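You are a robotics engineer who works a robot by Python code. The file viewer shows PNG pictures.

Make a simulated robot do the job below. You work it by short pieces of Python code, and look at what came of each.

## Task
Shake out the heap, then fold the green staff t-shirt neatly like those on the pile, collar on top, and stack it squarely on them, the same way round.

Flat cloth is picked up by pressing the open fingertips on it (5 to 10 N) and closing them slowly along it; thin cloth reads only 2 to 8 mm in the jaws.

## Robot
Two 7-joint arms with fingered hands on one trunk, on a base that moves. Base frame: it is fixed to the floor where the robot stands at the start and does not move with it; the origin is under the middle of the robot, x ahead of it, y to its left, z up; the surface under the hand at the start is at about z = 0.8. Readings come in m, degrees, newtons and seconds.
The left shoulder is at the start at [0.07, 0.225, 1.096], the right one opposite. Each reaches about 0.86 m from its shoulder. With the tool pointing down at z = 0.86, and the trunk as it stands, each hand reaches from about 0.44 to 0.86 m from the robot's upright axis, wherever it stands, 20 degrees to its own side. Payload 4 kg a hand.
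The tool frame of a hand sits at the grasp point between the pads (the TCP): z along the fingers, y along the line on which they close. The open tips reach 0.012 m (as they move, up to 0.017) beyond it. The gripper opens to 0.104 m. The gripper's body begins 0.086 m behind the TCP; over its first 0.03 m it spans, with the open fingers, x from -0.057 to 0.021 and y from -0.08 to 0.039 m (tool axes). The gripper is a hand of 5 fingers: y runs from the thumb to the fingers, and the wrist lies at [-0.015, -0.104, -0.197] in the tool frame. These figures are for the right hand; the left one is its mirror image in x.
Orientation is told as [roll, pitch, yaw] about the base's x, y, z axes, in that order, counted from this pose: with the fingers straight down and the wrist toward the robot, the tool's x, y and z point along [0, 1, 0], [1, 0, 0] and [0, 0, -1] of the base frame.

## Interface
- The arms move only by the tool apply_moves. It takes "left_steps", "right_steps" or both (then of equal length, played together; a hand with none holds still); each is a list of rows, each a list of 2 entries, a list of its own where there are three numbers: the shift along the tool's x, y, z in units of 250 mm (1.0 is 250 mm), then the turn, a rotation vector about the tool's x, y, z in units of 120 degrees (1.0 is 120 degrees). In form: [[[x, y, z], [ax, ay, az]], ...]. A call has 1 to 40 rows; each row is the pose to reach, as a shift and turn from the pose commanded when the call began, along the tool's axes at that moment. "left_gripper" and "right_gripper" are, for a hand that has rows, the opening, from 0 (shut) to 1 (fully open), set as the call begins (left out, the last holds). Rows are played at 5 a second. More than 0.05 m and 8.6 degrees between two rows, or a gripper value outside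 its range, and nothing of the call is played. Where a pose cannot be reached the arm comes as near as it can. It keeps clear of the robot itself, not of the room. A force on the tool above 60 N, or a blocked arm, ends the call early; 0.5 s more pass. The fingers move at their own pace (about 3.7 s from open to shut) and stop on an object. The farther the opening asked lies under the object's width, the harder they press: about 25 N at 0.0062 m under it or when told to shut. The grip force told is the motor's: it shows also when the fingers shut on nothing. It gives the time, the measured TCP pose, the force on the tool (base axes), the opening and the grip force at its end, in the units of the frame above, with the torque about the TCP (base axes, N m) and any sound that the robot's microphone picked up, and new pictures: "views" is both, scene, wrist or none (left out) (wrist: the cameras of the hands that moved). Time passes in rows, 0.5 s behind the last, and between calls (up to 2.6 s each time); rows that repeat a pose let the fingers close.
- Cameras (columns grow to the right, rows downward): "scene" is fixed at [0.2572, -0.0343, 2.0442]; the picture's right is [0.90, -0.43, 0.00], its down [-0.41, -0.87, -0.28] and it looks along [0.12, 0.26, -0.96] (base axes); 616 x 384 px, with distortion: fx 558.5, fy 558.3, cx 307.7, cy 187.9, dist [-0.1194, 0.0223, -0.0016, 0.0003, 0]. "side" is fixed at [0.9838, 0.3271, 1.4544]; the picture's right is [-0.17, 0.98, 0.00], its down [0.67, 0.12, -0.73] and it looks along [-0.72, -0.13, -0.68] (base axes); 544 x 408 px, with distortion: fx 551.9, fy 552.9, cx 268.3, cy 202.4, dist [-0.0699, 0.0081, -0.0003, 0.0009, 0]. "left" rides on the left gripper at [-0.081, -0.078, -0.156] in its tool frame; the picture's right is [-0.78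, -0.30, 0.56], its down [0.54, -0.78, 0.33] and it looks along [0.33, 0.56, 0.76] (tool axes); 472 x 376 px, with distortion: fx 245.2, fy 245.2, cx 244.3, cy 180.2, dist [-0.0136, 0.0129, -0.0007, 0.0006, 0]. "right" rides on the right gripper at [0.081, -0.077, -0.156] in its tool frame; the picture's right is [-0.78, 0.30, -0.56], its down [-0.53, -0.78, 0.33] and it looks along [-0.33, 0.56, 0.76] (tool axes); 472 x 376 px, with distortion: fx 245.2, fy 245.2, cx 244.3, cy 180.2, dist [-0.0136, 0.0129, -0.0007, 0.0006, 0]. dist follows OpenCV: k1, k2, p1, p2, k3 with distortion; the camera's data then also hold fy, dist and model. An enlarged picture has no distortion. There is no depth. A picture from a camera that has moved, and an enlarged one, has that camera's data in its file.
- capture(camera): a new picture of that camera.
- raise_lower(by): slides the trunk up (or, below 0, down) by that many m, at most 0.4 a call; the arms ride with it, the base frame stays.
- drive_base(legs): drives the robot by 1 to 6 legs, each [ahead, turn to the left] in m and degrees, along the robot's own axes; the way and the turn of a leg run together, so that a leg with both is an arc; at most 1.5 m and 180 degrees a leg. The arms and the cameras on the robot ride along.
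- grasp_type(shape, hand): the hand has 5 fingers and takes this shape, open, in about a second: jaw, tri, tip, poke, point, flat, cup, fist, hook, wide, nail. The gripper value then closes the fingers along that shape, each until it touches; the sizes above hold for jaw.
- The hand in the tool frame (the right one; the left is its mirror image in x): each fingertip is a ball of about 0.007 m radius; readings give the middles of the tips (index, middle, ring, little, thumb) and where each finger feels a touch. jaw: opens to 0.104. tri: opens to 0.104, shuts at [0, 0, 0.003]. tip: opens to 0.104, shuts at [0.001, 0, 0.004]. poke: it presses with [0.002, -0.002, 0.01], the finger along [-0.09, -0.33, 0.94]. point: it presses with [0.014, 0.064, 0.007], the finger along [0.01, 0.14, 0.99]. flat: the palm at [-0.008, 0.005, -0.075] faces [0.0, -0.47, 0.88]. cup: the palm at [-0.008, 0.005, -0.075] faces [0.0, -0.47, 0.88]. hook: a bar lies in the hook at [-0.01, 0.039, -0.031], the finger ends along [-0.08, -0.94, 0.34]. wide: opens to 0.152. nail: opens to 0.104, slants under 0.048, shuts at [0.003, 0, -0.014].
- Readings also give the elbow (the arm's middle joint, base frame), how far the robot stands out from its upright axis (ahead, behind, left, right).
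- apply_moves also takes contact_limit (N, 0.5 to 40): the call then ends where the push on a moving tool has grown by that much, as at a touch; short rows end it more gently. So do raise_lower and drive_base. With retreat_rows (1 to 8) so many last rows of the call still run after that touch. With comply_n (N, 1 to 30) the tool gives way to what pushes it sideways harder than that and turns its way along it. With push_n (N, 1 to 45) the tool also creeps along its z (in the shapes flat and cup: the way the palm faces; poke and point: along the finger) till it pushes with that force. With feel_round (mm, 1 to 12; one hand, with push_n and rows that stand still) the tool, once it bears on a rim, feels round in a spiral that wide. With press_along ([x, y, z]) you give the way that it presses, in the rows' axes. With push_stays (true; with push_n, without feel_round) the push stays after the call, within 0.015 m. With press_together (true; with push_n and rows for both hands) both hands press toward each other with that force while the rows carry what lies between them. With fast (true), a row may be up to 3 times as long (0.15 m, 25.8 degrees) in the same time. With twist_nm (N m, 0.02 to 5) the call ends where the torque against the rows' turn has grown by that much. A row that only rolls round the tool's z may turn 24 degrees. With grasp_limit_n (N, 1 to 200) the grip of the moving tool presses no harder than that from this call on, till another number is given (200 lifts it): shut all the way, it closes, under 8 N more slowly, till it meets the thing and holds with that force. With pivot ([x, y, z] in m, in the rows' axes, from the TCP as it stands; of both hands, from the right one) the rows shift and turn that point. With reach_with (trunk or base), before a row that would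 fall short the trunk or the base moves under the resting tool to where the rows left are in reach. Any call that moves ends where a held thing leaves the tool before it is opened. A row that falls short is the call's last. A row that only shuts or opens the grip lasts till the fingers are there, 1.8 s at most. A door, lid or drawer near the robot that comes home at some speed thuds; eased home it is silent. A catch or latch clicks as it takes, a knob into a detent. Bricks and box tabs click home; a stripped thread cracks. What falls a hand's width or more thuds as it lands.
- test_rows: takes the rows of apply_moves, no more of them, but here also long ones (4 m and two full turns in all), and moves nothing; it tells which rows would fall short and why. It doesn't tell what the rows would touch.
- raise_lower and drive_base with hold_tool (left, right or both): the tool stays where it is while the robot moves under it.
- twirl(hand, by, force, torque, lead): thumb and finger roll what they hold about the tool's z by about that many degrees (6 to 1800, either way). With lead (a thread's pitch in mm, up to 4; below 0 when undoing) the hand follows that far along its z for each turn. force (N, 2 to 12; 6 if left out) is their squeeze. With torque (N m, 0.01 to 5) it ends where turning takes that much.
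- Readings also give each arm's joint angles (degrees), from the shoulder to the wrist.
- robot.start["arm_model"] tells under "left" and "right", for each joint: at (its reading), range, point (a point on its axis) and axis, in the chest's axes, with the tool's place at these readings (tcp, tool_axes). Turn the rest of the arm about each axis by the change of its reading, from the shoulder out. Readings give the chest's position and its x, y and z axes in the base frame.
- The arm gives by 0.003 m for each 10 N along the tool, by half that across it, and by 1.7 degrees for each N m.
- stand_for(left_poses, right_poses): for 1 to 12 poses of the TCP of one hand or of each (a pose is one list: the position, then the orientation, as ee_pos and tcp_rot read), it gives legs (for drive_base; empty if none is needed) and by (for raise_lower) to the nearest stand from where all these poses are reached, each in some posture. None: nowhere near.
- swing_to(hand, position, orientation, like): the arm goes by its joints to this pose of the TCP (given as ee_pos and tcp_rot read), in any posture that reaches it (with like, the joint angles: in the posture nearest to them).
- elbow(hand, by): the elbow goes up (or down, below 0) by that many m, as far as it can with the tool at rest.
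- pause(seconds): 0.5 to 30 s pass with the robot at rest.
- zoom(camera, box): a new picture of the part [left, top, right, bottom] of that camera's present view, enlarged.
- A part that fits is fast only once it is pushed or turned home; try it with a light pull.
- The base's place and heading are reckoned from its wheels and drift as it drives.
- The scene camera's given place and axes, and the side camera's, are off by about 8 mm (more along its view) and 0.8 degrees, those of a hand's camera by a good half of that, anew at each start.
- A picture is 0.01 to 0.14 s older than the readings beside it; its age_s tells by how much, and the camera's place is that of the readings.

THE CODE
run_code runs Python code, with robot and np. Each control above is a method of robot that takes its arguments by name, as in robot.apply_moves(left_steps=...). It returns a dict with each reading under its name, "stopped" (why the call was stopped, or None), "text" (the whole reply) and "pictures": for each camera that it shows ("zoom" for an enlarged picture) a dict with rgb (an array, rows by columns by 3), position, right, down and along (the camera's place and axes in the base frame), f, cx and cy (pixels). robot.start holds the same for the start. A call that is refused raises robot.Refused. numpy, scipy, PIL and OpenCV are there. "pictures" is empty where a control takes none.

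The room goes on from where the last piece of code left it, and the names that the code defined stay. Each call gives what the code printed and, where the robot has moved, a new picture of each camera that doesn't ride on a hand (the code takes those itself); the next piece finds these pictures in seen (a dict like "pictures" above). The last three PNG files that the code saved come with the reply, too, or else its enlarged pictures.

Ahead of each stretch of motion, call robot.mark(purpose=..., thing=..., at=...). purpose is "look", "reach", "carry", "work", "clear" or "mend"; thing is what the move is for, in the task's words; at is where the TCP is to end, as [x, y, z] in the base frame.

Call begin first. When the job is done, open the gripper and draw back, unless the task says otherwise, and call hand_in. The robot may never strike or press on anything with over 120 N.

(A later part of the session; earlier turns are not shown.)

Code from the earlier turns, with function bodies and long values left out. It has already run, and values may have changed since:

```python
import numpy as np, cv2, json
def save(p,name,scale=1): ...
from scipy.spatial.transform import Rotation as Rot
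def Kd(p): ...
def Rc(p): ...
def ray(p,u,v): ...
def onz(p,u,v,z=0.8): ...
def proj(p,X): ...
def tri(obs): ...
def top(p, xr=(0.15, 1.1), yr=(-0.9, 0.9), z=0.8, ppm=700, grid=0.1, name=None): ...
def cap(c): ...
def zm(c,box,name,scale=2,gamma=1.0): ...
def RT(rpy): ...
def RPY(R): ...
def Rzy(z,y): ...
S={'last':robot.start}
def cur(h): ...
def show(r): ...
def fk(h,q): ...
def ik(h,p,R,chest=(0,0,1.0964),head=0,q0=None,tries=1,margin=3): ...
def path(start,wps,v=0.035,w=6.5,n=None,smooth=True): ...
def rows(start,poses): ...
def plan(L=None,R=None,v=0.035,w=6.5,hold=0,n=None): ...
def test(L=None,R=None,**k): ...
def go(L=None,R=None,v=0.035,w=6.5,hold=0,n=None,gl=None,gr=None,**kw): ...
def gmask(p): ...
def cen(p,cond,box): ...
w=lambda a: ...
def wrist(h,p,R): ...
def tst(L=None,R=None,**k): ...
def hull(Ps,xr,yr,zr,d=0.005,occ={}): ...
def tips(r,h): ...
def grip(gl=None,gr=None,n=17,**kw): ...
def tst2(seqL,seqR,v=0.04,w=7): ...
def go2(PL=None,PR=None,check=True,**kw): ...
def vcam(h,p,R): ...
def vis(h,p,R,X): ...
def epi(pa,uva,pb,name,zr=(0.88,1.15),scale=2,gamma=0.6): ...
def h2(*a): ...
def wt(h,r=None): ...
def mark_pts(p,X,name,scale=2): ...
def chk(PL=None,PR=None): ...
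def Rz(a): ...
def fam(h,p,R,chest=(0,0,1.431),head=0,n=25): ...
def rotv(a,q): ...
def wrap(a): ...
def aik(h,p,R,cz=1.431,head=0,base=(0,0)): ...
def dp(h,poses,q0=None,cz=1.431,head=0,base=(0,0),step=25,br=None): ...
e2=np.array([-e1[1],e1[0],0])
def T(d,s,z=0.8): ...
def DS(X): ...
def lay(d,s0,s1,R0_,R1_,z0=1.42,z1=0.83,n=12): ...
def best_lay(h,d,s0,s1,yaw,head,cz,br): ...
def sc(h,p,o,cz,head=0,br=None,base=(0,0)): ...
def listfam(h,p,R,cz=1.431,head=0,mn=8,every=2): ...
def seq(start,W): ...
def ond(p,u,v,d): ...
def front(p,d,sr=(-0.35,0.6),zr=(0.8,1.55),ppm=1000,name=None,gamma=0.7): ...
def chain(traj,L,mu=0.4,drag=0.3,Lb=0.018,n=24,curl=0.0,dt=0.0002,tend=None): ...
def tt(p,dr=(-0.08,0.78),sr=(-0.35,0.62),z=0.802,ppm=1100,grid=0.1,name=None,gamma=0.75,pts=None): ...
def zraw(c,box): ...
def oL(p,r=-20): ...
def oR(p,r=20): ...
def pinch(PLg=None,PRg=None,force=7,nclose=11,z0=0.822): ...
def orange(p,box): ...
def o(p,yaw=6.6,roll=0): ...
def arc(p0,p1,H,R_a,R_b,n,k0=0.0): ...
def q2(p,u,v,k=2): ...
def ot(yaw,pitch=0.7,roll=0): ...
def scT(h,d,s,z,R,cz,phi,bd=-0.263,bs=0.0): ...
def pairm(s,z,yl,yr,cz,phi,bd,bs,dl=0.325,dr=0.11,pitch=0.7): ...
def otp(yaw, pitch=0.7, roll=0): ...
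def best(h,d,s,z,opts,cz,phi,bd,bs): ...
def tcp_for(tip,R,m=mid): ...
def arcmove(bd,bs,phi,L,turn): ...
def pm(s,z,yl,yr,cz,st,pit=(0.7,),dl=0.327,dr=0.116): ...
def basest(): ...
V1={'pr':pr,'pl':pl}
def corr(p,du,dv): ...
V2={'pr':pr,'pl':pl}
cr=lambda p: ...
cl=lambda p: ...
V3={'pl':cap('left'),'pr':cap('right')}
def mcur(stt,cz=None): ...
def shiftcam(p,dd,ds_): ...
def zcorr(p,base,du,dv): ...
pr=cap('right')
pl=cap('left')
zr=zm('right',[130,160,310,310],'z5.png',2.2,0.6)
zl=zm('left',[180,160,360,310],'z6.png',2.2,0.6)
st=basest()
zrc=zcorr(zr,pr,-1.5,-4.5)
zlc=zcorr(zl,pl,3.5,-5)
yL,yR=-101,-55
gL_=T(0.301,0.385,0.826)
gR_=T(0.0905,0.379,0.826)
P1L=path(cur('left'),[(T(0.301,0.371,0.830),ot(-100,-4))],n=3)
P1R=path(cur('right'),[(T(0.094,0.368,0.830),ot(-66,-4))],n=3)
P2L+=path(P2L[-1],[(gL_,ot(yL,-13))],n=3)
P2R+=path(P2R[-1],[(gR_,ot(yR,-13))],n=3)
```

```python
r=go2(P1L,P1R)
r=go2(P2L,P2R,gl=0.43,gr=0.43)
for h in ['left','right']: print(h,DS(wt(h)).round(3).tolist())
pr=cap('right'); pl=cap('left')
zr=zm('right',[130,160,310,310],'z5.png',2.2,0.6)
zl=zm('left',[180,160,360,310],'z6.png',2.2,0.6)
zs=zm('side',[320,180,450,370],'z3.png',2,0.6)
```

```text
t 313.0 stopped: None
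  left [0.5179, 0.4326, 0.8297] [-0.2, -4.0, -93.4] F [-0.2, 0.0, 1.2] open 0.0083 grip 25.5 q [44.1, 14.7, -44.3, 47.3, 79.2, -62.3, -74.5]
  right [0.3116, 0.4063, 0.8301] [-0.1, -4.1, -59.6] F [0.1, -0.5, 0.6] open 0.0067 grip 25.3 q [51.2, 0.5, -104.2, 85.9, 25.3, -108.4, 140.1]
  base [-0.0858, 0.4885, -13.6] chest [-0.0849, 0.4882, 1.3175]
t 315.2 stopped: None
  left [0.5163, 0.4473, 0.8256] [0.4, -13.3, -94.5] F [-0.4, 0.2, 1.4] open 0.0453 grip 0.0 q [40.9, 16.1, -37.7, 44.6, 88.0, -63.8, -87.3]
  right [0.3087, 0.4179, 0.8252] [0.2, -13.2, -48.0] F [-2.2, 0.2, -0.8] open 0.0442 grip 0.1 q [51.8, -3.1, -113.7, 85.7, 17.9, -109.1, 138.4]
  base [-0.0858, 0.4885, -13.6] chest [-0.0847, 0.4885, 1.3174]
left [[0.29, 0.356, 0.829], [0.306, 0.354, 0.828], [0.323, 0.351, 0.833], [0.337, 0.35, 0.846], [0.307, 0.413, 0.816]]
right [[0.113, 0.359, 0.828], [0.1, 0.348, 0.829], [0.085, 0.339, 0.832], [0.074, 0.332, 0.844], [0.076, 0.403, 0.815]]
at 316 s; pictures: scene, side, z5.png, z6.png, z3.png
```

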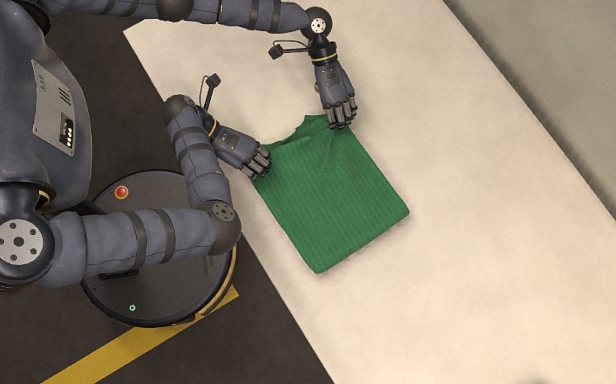

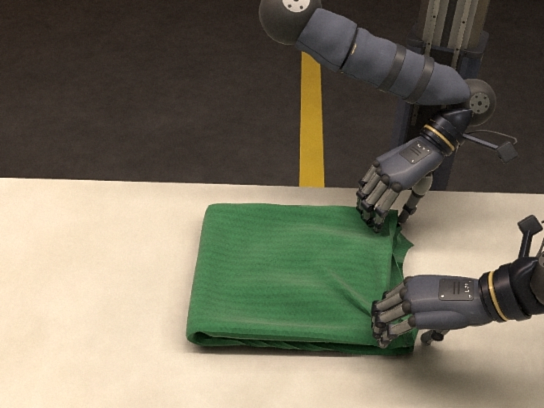

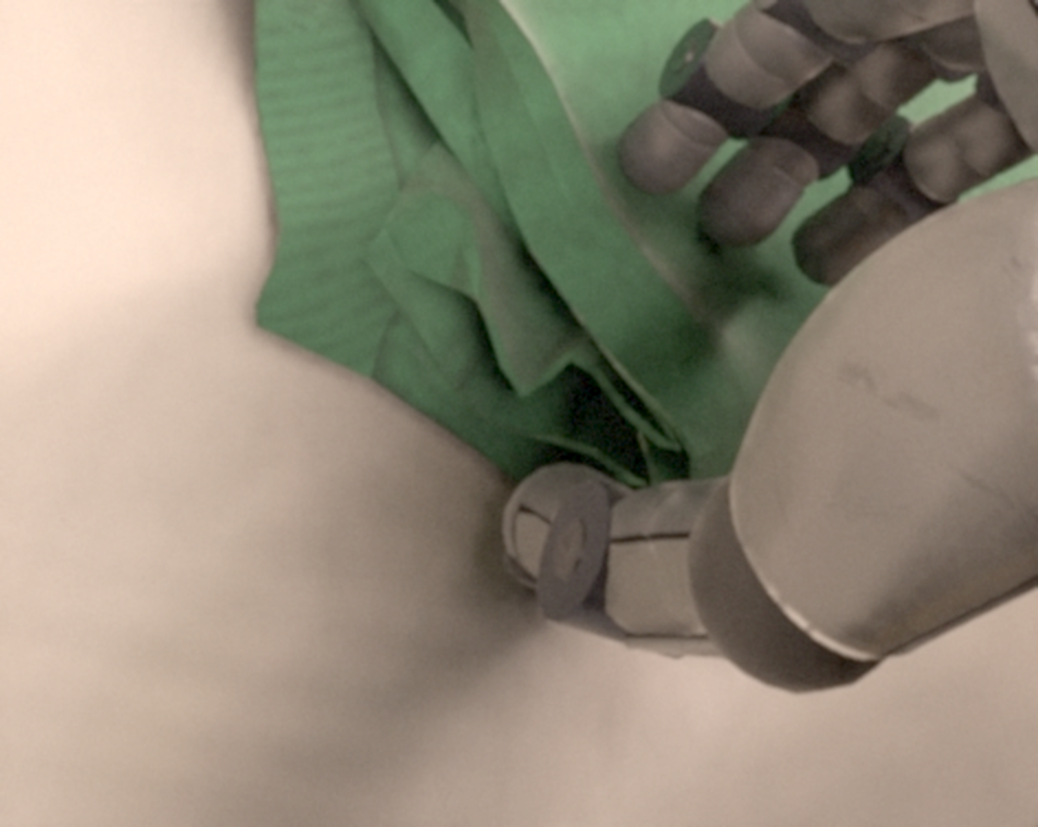

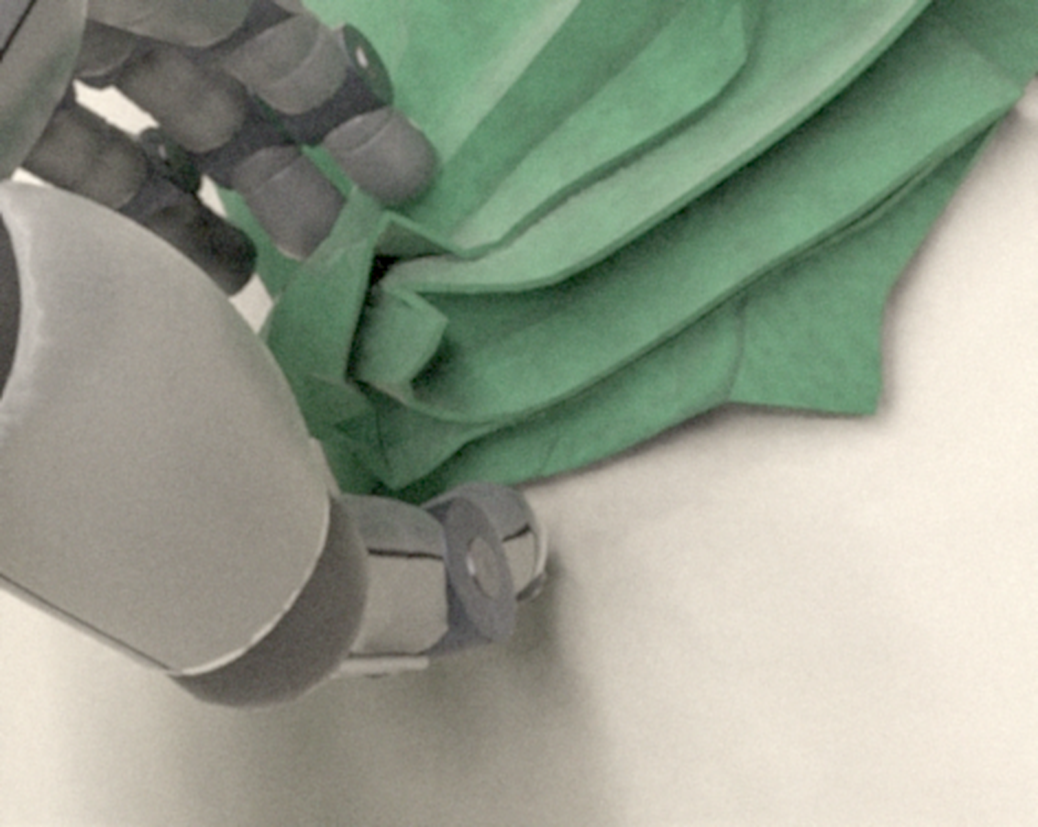

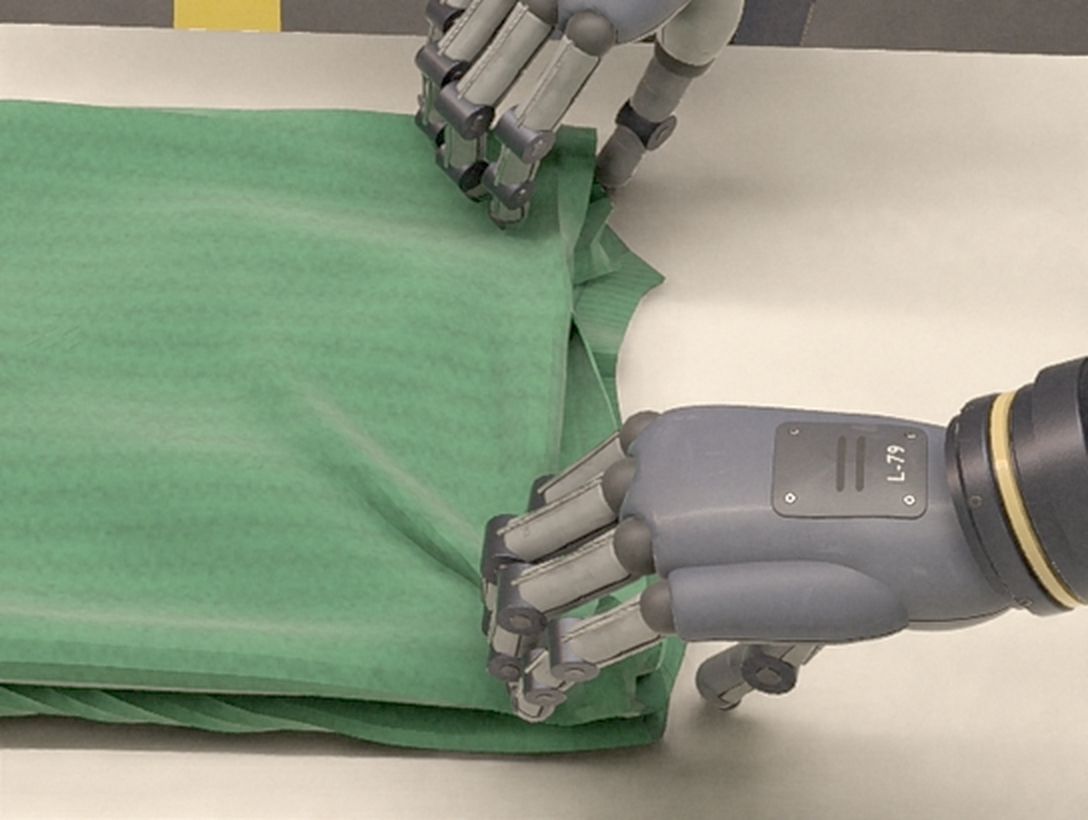

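```python
z=[[[0,0,0],[0,0,0]]]*6
r=robot.apply_moves(left_steps=z,right_steps=z,push_n=10,push_stays=True); show(r)
for h in ['left','right']: print(h,DS(wt(h)).round(4).tolist())
print([l for l in r['text'].split('\n') if 'touch' in l or 'feel' in l])
```

```text
t 317.2 stopped: None
  left [0.5165, 0.4452, 0.8194] [0.5, -12.9, -94.4] F [0.1, 3.6, 9.4] open 0.0458 grip 0.0 q [41.6, 14.7, -37.7, 41.5, 87.9, -63.4, -89.0]
  right [0.3092, 0.4173, 0.8184] [0.5, -12.8, -48.0] F [-2.6, -0.3, 9.4] open 0.0442 grip 0.0 q [51.2, -2.8, -113.7, 84.5, 17.4, -107.4, 138.1]
  base [-0.0859, 0.4885, -13.6] chest [-0.0873, 0.4888, 1.3175]
  > left_touch: [-, -, -, -, [-0.005, -0.0343, 0.0112]]
  > right_touch: [-, -, -, -, [0.0029, -0.0321, 0.0117]]
left [[0.29, 0.3541, 0.8229], [0.3063, 0.3516, 0.8218], [0.3231, 0.3484, 0.8269], [0.3373, 0.3475, 0.8398], [0.3065, 0.4121, 0.8085]]
right [[0.1138, 0.3587, 0.8211], [0.1006, 0.3477, 0.8217], [0.0853, 0.3379, 0.825], [0.0743, 0.3313, 0.8371], [0.0758, 0.4009, 0.8091]]
['left_touch: [-, -, -, -, [-0.005, -0.0343, 0.0112]]', 'right_touch: [-, -, -, -, [0.0029, -0.0321, 0.0117]]']
at 317 s; pictures: scene, side
```

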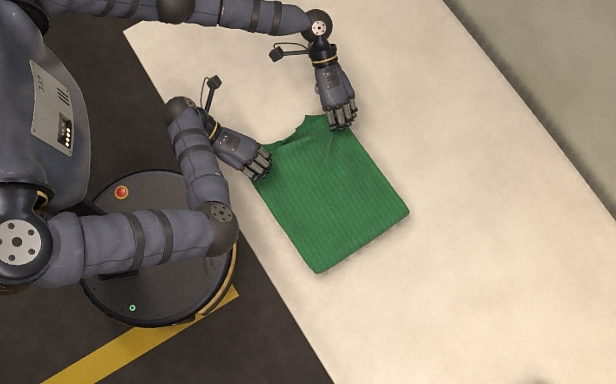

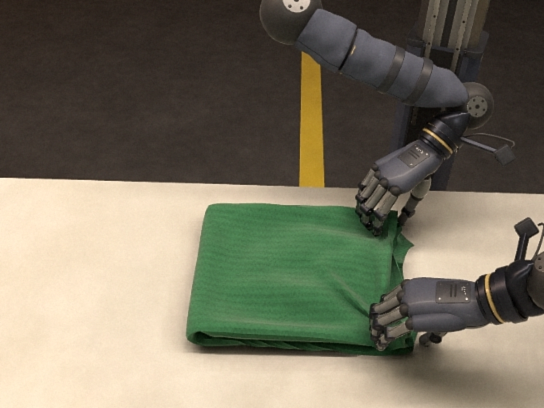

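```python
def rollclose(h,dth=(0.7,1.7,3.2,5.0,7.0,9.0,9.5),dz=0.003,hold=7):
    p,R=cur(h); out=[]
    for i,a in enumerate(dth):
        Rn=R@Rot.from_rotvec([np.radians(-a),0,0]).as_matrix()
        out.append((p-[0,0,dz*min(1,(i+1)/5)],Rn))
    return out+[out[-1]]*hold
PL=rollclose('left'); PR=rollclose('right')
print(RPY(PL[-1][1]),RPY(PR[-1][1]))
assert RPY(PL[-1][1])[1]<-20 and RPY(PR[-1][1])[1]<-20
r=go2(PL,PR,gl=0.0,gr=0.0,push_n=10)
for h in ['left','right']: print(h,DS(wt(h)).round(4).tolist(),tips(r,h).tolist())
pr=cap('right'); pl=cap('left')
zr=zm('right',[130,130,310,290],'z5.png',2.2,0.6)
zl=zm('left',[180,130,360,290],'z6.png',2.2,0.6)
zs=zm('side',[320,180,450,370],'z3.png',2,0.6)
```

```text
[  0.52715596 -22.39962037 -94.48925739] [  0.52698759 -22.29962049 -48.08919336]
t 320.5 stopped: None
  left [0.5166, 0.4436, 0.818] [0.4, -23.0, -94.6] F [0.2, 2.0, 10.5] open 0.0 grip 24.7 q [42.4, 12.1, -30.8, 30.2, 96.2, -67.7, -103.5]
  right [0.31, 0.4165, 0.8167] [0.3, -23.0, -48.4] F [-1.4, 0.8, 11.9] open 0.0 grip 25.1 q [48.5, -7.8, -118.2, 77.5, 12.5, -113.1, 139.9]
  base [-0.0859, 0.4885, -13.6] chest [-0.0876, 0.4888, 1.3175]
  > right_touch: [-, -, -, -, [0.0025, -0.0159, 0.0125]]
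left [[0.2936, 0.3763, 0.8154], [0.3093, 0.3726, 0.816], [0.3287, 0.3751, 0.8175], [0.3427, 0.3769, 0.8297], [0.3014, 0.3899, 0.8111]] [[-0.0065, 0.0048, 0.0048], [0.0096, 0.0056, 0.0046], [0.0282, 0.0005, 0.0009], [0.0417, 0.0011, -0.0119], [-0.0015, -0.0105, 0.003]]
right [[0.1002, 0.3792, 0.8139], [0.0884, 0.3669, 0.8154], [0.0709, 0.3606, 0.8165], [0.056, 0.3561, 0.8285], [0.086, 0.3861, 0.8091]] [[0.0066, 0.002, 0.0039], [-0.0101, 0.0056, 0.0037], [-0.028, 0.0016, 0.0007], [-0.0427, 0.0018, -0.0123], [-0.001, -0.0126, 0.0029]]
at 321 s; pictures: scene, side, z5.png, z6.png, z3.png
```

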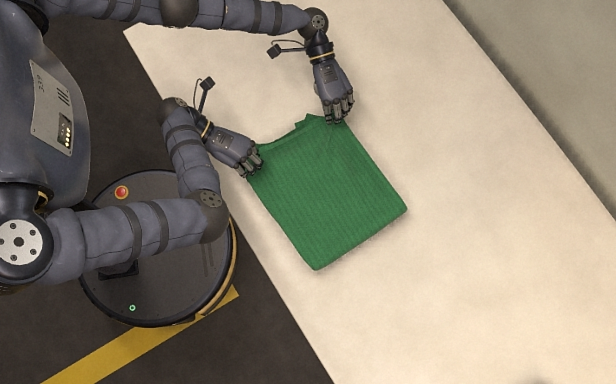

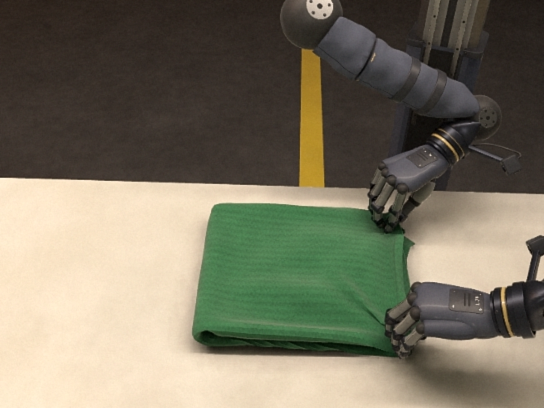

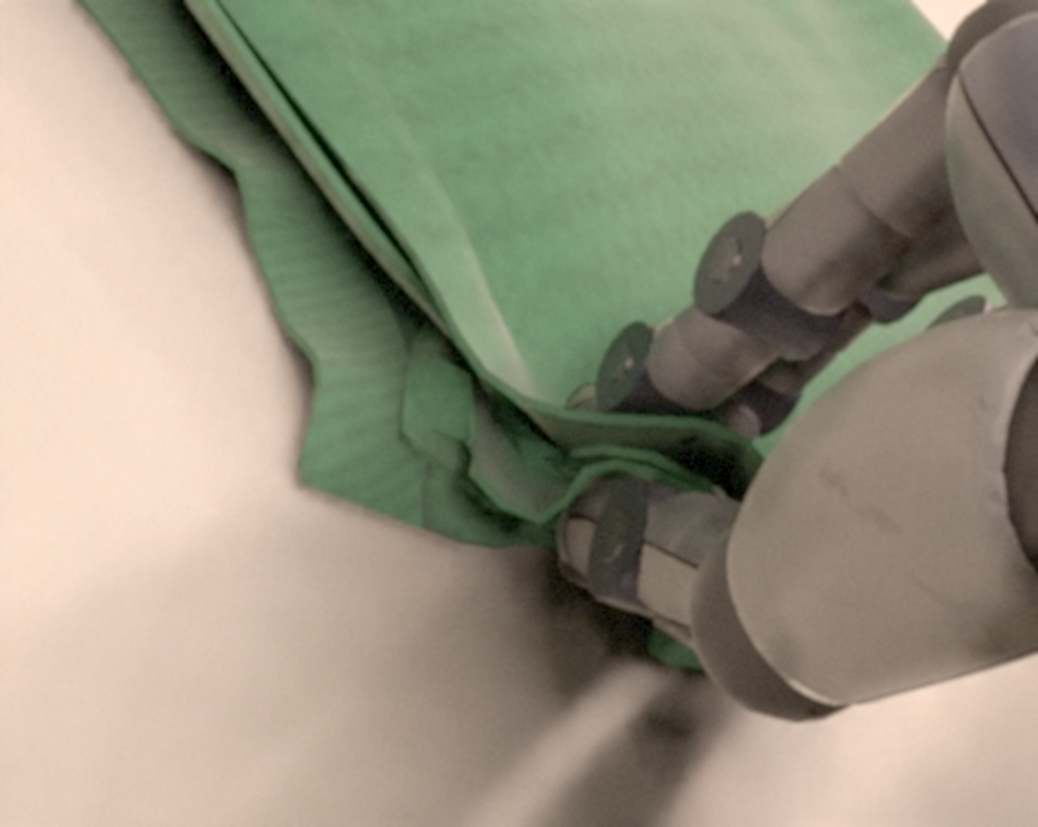

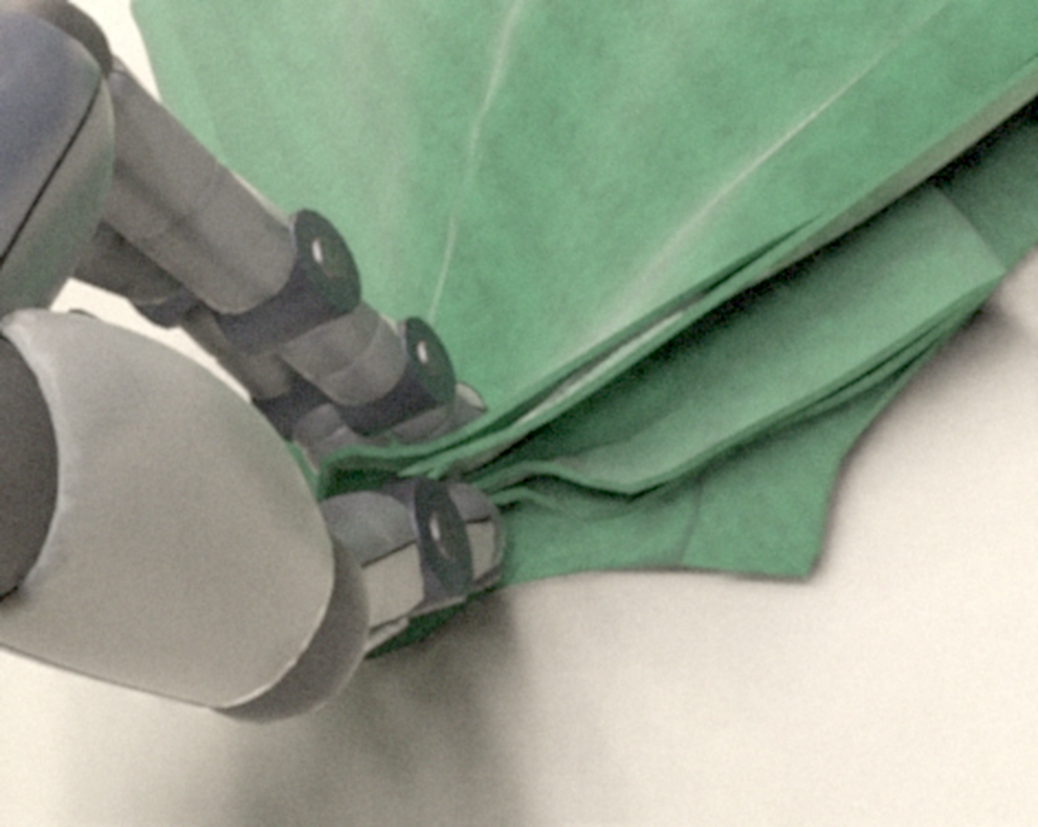

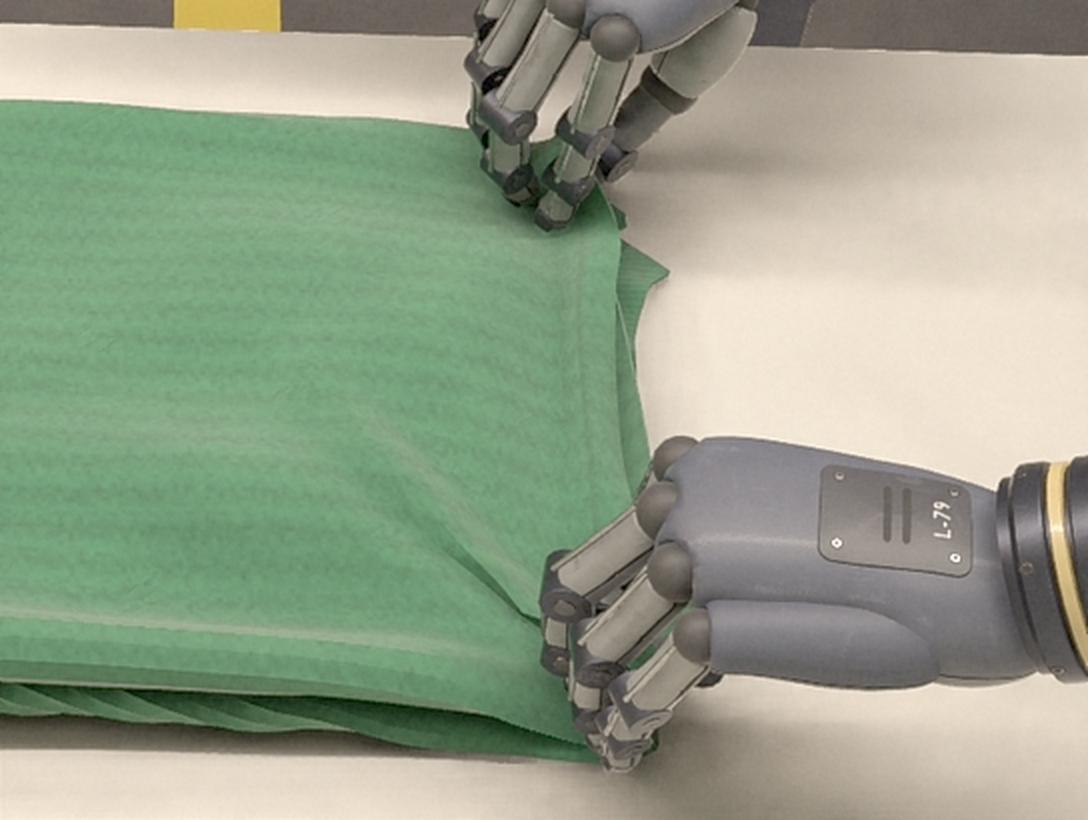

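```python
cL=cur('left');cR=cur('right')
PL=path(cL,[(cL[0]+[0,0,0.03]-0.004*e2,ot(-101,-16))],n=4)
PR=path(cR,[(cR[0]+[0,0,0.03]-0.004*e2,ot(-55,-14))],n=4)
r=go2(PL,PR)
for h in ['left','right']: print(h,DS(wt(h)).round(4).tolist())
pr=cap('right'); pl=cap('left')
zr=zm('right',[130,150,310,310],'z5.png',2.2,0.6)
zl=zm('left',[180,150,360,310],'z6.png',2.2,0.6)
zs=zm('side',[320,180,450,370],'z3.png',2,0.6)
```

```text
t 322.0 stopped: None
  left [0.5165, 0.4402, 0.8415] [-0.1, -15.3, -94.3] F [-0.8, 0.0, -1.1] open 0.0 grip 24.9 q [40.8, 16.1, -36.3, 46.3, 88.6, -65.0, -86.1]
  right [0.3107, 0.4113, 0.8418] [0.0, -13.9, -48.3] F [-0.6, 0.3, -0.9] open 0.0 grip 25.3 q [48.1, -0.1, -107.0, 88.6, 10.6, -112.8, 131.9]
  base [-0.0858, 0.4885, -13.6] chest [-0.0848, 0.4885, 1.3179]
left [[0.2932, 0.3734, 0.8381], [0.3088, 0.3696, 0.8385], [0.3282, 0.3719, 0.8407], [0.342, 0.3721, 0.8532], [0.3011, 0.3879, 0.8362]]
right [[0.1, 0.3743, 0.8385], [0.0867, 0.3622, 0.8391], [0.0711, 0.3557, 0.8423], [0.0573, 0.3493, 0.8542], [0.0855, 0.3817, 0.836]]
at 322 s; pictures: scene, side, z5.png, z6.png, z3.png
```

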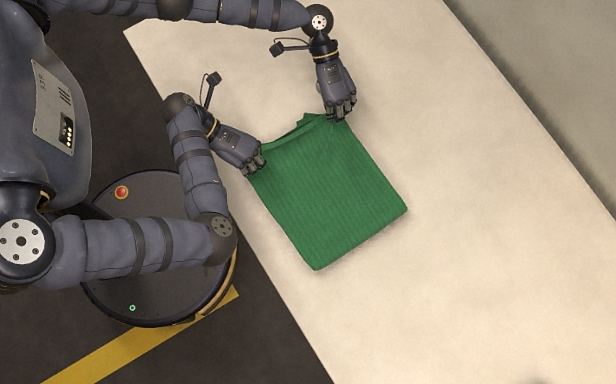

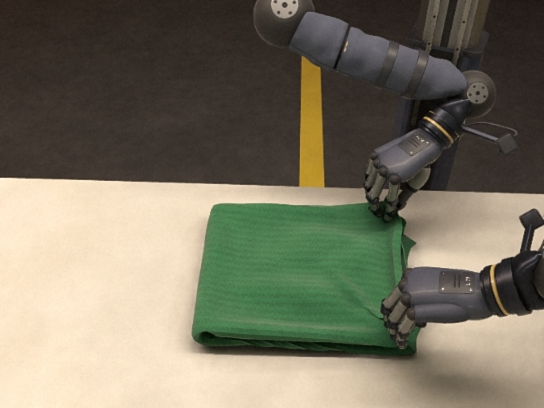

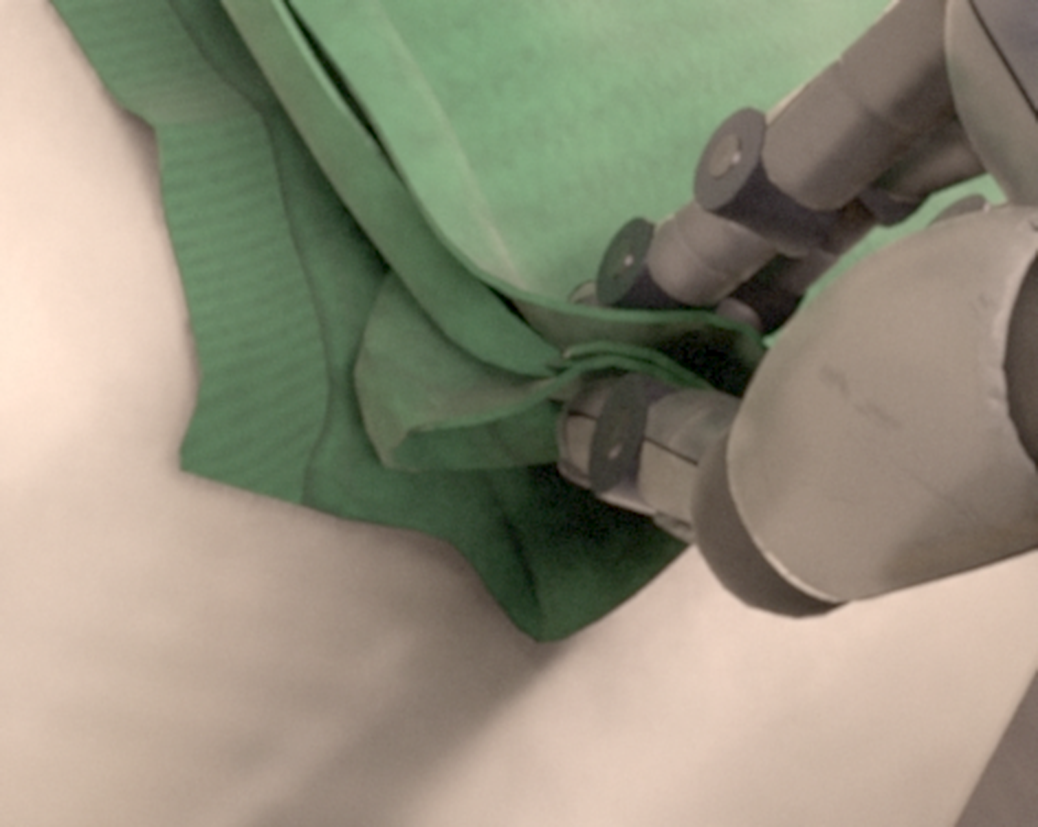

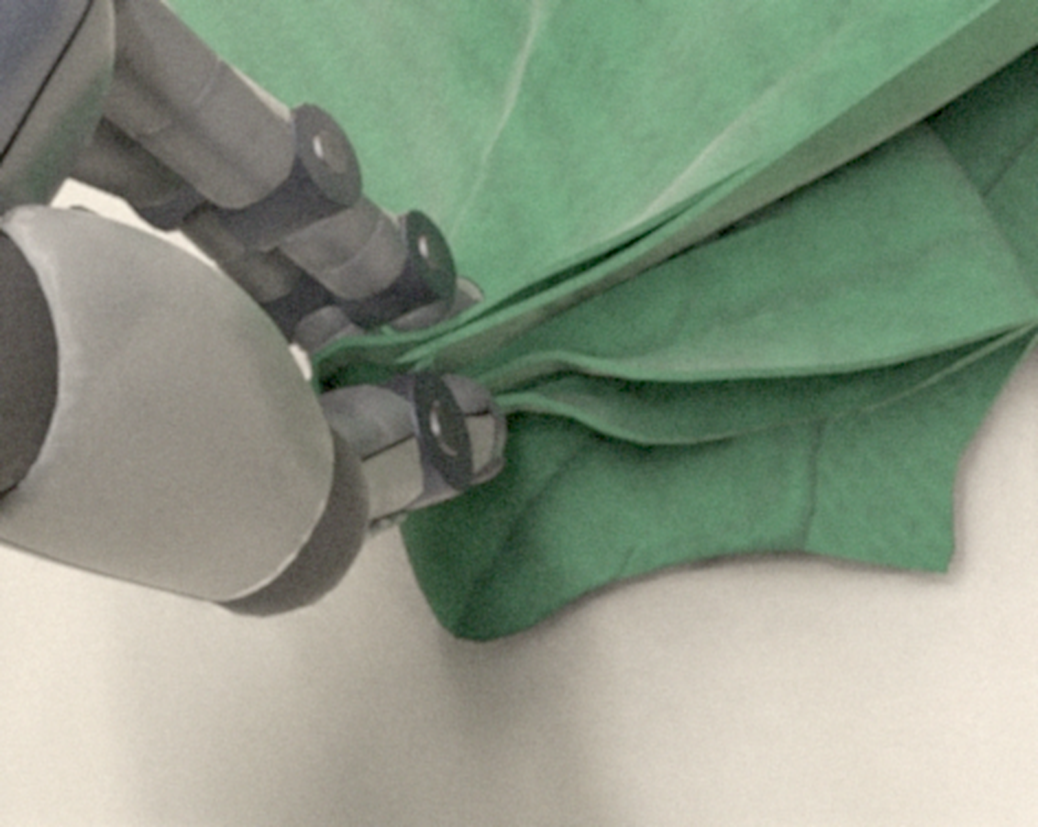

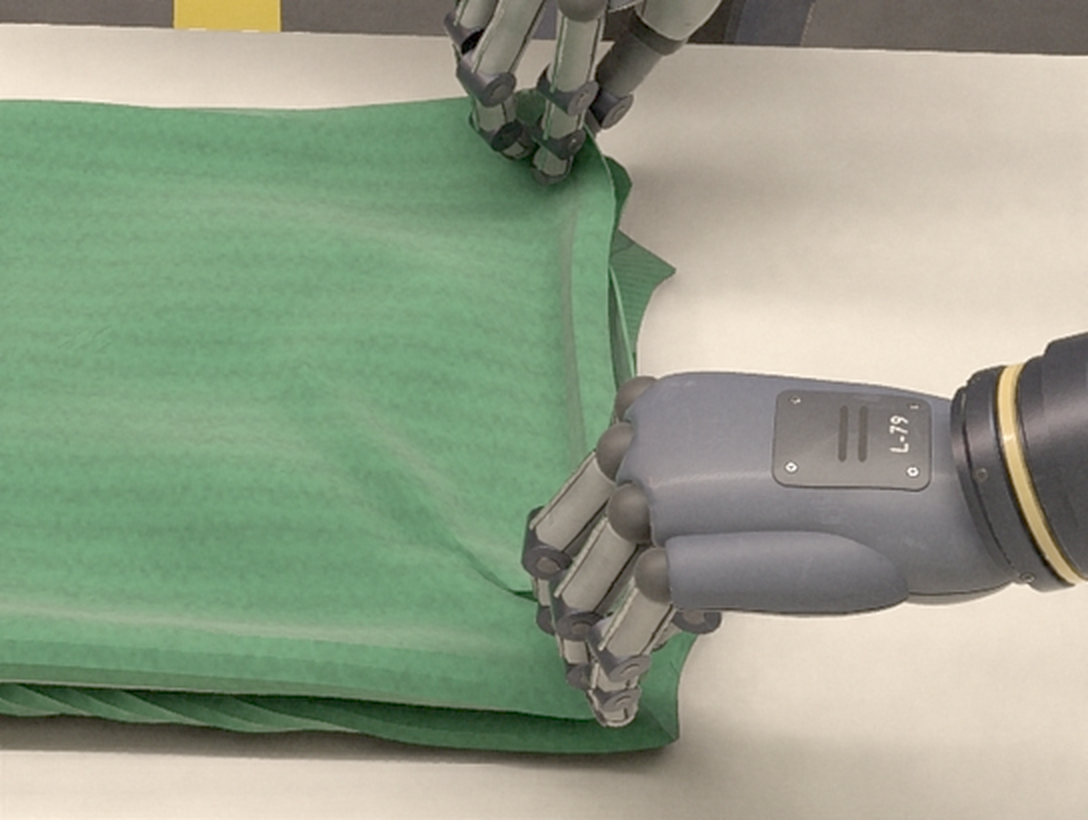

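```python
def zc_(z,base,h): return zcorr(z,base,*((3.5,-5) if h=='l' else (-1.5,-4.5)))
A=zc_(V3['zl'],V3['pl'],'l'); B=zc_(V2['zl'],V2['pl'],'l'); C=zc_(V2['zr'],V2['pr'],'r'); D_=zc_(V1['zp'],V1['pr'],'r')
PILE={}
for nm,L in [('far-right shoulder',[(A,158,535),(B,131,390)]),('right neck tip',[(A,168,662),(B,134,545)]),('left neck tip',[(A,290,852),(B,220,762)]),('far-left shoulder',[(A,398,878),(B,322,763)]),
             ('near-left fold',[(A,1085,190),(C,945,730),(D_,590,768)]),('near-right fold',[(C,1062,250),(D_,975,580)]),('fruit tip',[(A,552,380),(B,597,92),(C,630,68),(D_,583,266)])]:
    X=tri([q2(p,u,v,k=2.5) for p,u,v in L]); PILE[nm]=DS(X[0]); print(nm,DS(X[0]).round(3),np.round(X[1],4),[DS(onz(*q2(p,u,v,k=2.5),0.835))[:2].round(3).tolist() for p,u,v in L])
zrc=zcorr(zr,pr,-1.5,-4.5); zlc=zcorr(zl,pl,3.5,-5)
print('shoulders',DS(onz(*q2(zrc,545,640,k=2.2),0.805)).round(3),DS(onz(*q2(zlc,470,638,k=2.2),0.805)).round(3))
zc=zm('scene',[200,20,580,384],'z2.png',2,0.7); tt(zc,dr=(-0.03,0.5),sr=(-0.05,0.55),z=0.812,ppm=1700,grid=0.05,name='a.png')
save(pl,'l.png',2); save(pr,'r.png',2)
```

```text
far-right shoulder [ 0.411 -0.642  0.825] [0.0002 0.0002] [[0.407, -0.626], [0.402, -0.612]]
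right neck tip [ 0.44  -0.583  0.813] [0.0017 0.0017] [[0.431, -0.553], [0.419, -0.528]]
left neck tip [ 0.427 -0.435  0.817] [0.0014 0.0014] [[0.42, -0.417], [0.41, -0.403]]
far-left shoulder [ 0.387 -0.377  0.829] [0.0021 0.0021] [[0.387, -0.372], [0.381, -0.368]]
near-left fold [ 0.067 -0.406  0.823] [0.0084 0.0057 0.0029] [[0.083, -0.39], [0.069, -0.392], [0.063, -0.394]]
near-right fold [ 0.073 -0.665  0.827] [0.0008 0.0008] [[0.078, -0.644], [0.071, -0.646]]
fruit tip [ 0.223 -0.541  0.814] [0.0094 0.0039 0.0086 0.0048] [[0.231, -0.504], [0.231, -0.489], [0.213, -0.5], [0.208, -0.512]]
shoulders [0.065 0.385 0.805] [0.326 0.396 0.805]
at 322 s; pictures: a.png, l.png, r.png
```

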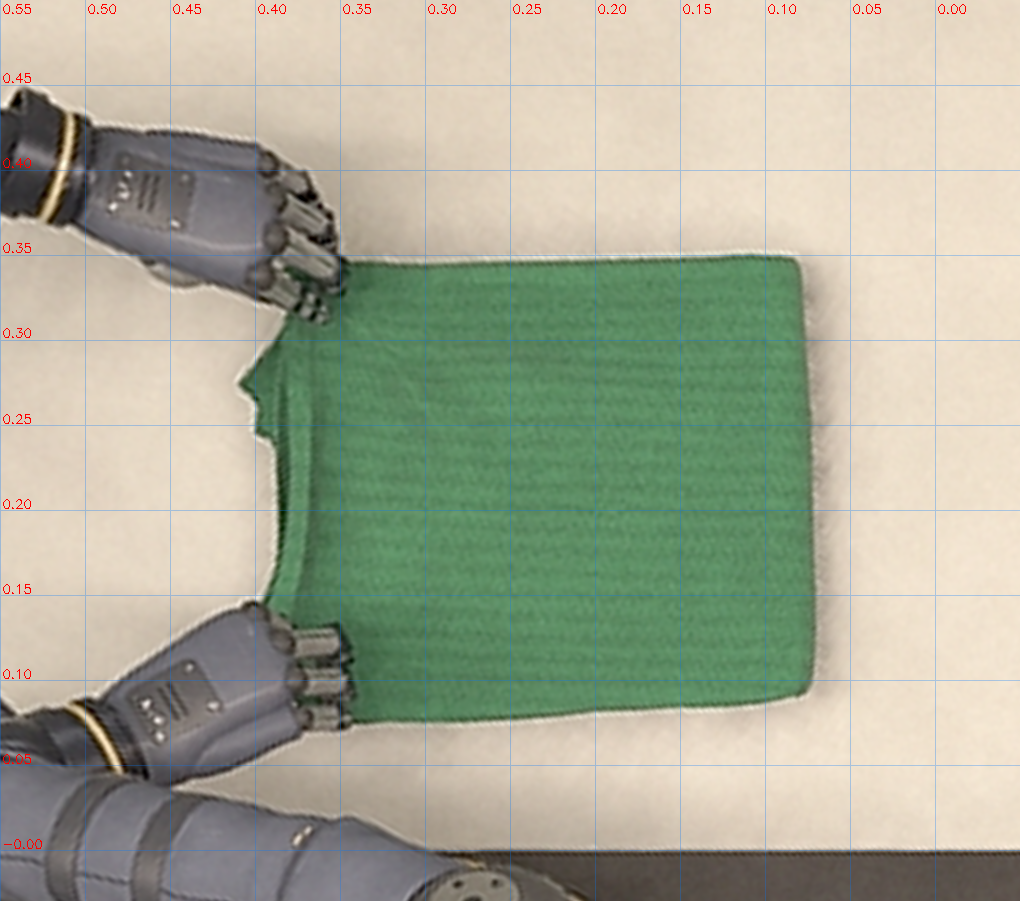

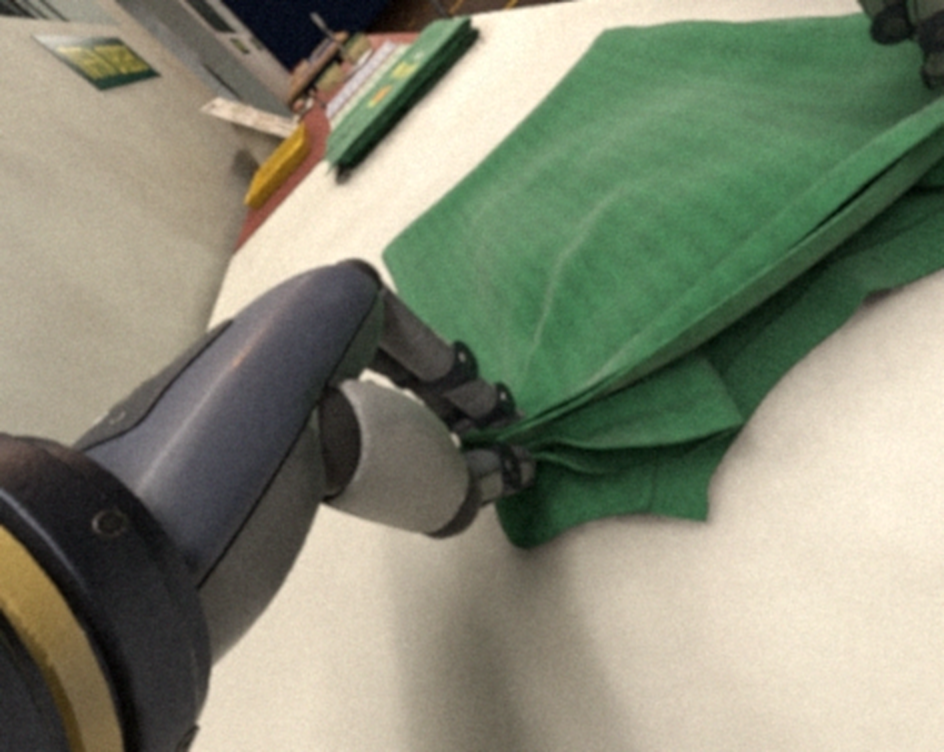

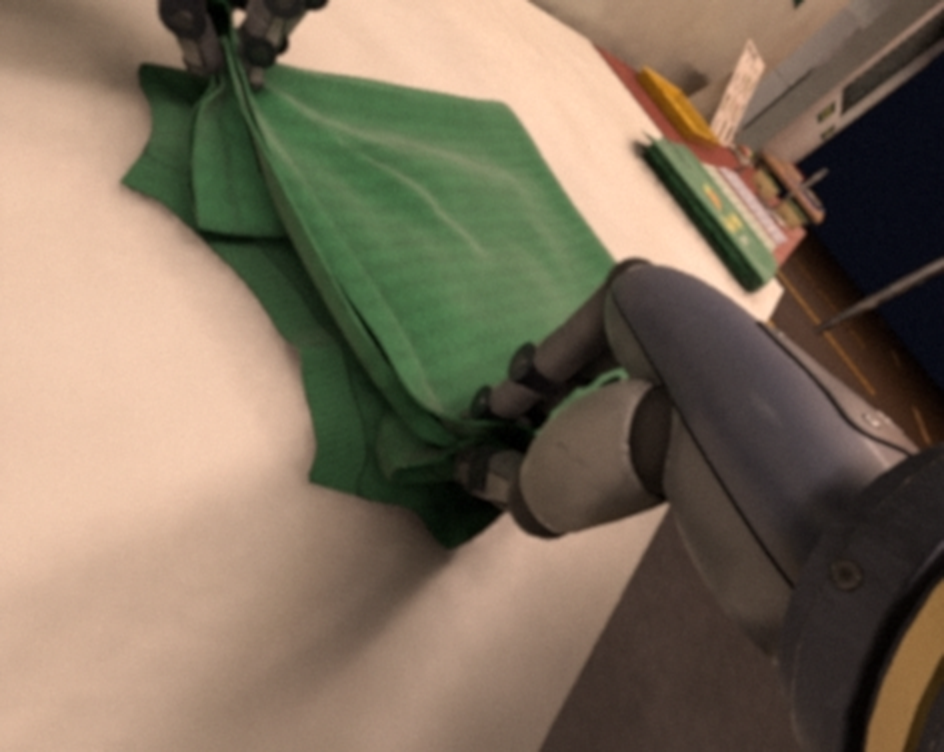

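```python
st=basest(); print(st)
for turn,L in ((-22,0),(-27,0),(-22,0.08),(-27,0.08),(-25,0.14)):
    s2=arcmove(st[0],st[1],st[2]+turn,L,0)
    print(turn,L,np.round(s2,3),[(cz,pm(0.09,0.815,-96,-84,cz,s2,(3,),dl=0.31,dr=0.105)) for cz in (1.15,1.2,1.26,1.317)])
print('pile')
for bd in (-0.32,-0.36,-0.40,-0.44):
  for cz in (1.25,1.32,1.39):
    o_=[]
    for d,z,p in ((0.46,1.18,-30),(0.46,1.15,-15),(0.3,1.04,-20),(0.17,0.92,-25),(0.095,0.865,-30),(0.095,0.865,-10)):
        o_.append(scT('left',d,-0.525+0.105,z,ot(-6,p),cz,0,bd,-0.525))
    print(bd,cz,o_)
# the pole seen to the right
print(DS(onz(cr(pr),*h2(820,331),0.0)).round(2))
```

```text
(np.float64(-0.2920845852727487), np.float64(0.4951242035080816), -20.2)
-22 0 [ -0.292   0.495 -42.2  ] [(1.15, (22, 19)), (1.2, (17, 18)), (1.26, (-99, 16)), (1.317, (-99, 12))]
-27 0 [ -0.292   0.495 -47.2  ] [(1.15, (33, 12)), (1.2, (29, 11)), (1.26, (21, 9)), (1.317, (-99, 5))]
-22 0.08 [ -0.233   0.441 -42.2  ] [(1.15, (38, 19)), (1.2, (36, 19)), (1.26, (32, 19)), (1.317, (26, 18))]
-27 0.08 [ -0.238   0.436 -47.2  ] [(1.15, (47, 14)), (1.2, (45, 14)), (1.26, (41, 13)), (1.317, (36, 11))]
-25 0.14 [ -0.193   0.396 -45.2  ] [(1.15, (52, 14)), (1.2, (50, 14)), (1.26, (46, 15)), (1.317, (42, 16))]
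pile
-0.32 1.25 [34, 28, 47, 26, 25, 21]
-0.32 1.32 [35, 29, 46, 41, 42, 37]
-0.32 1.39 [34, 28, 44, 46, 44, 46]
-0.36 1.25 [28, 20, 44, 36, 32, 30]
-0.36 1.32 [29, 21, 43, 48, 48, 46]
-0.36 1.39 [27, 19, 40, 44, 43, 44]
-0.4 1.25 [20, -99, 41, 47, 40, 40]
-0.4 1.32 [20, -99, 39, 45, 46, 46]
-0.4 1.39 [19, -99, 36, 41, 41, 42]
-0.44 1.25 [-99, -99, 36, 46, 48, 47]
-0.44 1.32 [-99, -99, 34, 43, 44, 44]
-0.44 1.39 [-99, -99, 31, 38, 38, 39]
[-1.04 -6.36  0.  ]
at 322 s; pictures: none, as the robot has not moved
```

```python
robot.mark(purpose='clear',thing='hem of the folded green t-shirt',at=T(0.303,0.36,0.895).tolist())
print([DS(cur(h)[0]).round(3) for h in ('left','right')])
P1L=path(cur('left'),[(T(0.303,0.365,0.832),ot(-98,-14))],n=3); P1R=path(cur('right'),[(T(0.094,0.358,0.832),ot(-62,-12))],n=3)
P2L=[P1L[-1]]+path(P1L[-1],[(T(0.303,0.372,0.842),ot(-97,-10))],n=4); P2R=[P1R[-1]]+path(P1R[-1],[(T(0.092,0.366,0.842),ot(-62,-8))],n=4)
P2L+=path(P2L[-1],[(T(0.303,0.370,0.875),ot(-92,-4)),(T(0.303,0.350,0.897),ot(-85,2))],n=5); P2R+=path(P2R[-1],[(T(0.094,0.364,0.875),ot(-62,-2)),(T(0.10,0.345,0.897),ot(-62,3))],n=5)
print(chk(P1L+P2L,P1R+P2R))
r=go2(P1L,P1R)
r=go2(P2L,P2R,gl=0.55,gr=0.55)
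zs=zm('side',[160,180,440,390],'z3.png',2,0.7)
pr=cap('right'); save(pr,'r.png',2); pl=cap('left'); save(pl,'l.png',2)
```

```text
[array([0.301, 0.378, 0.842]), array([0.093, 0.373, 0.842])]
every row is in reach
t 323.2 stopped: None
  left [0.5204, 0.4279, 0.8314] [0.1, -14.2, -91.7] F [0.6, 0.7, -0.1] open 0.0 grip 25.4 q [40.9, 14.3, -36.9, 44.7, 86.7, -61.6, -84.4]
  right [0.3139, 0.3967, 0.8309] [-0.1, -11.8, -55.3] F [-0.3, 0.9, -0.1] open 0.0 grip 25.1 q [46.3, 0.7, -103.1, 85.3, 12.4, -112.7, 133.8]
  base [-0.0859, 0.4885, -13.6] chest [-0.0847, 0.4881, 1.3179]
t 325.8 stopped: None
  left [0.5222, 0.4132, 0.8973] [0.1, 2.1, -78.4] F [1.6, 0.4, 0.7] open 0.0564 grip 0.0 q [45.3, 17.9, -46.9, 66.2, 62.7, -63.3, -38.6]
  right [0.3206, 0.3852, 0.8975] [0.0, 3.0, -55.3] F [0.1, 1.2, -1.4] open 0.0575 grip 0.2 q [51.1, 10.1, -90.2, 100.7, 24.5, -112.2, 126.8]
  base [-0.0859, 0.4885, -13.6] chest [-0.0848, 0.489, 1.3177]
at 326 s; pictures: scene, side, z3.png, r.png, l.png
```

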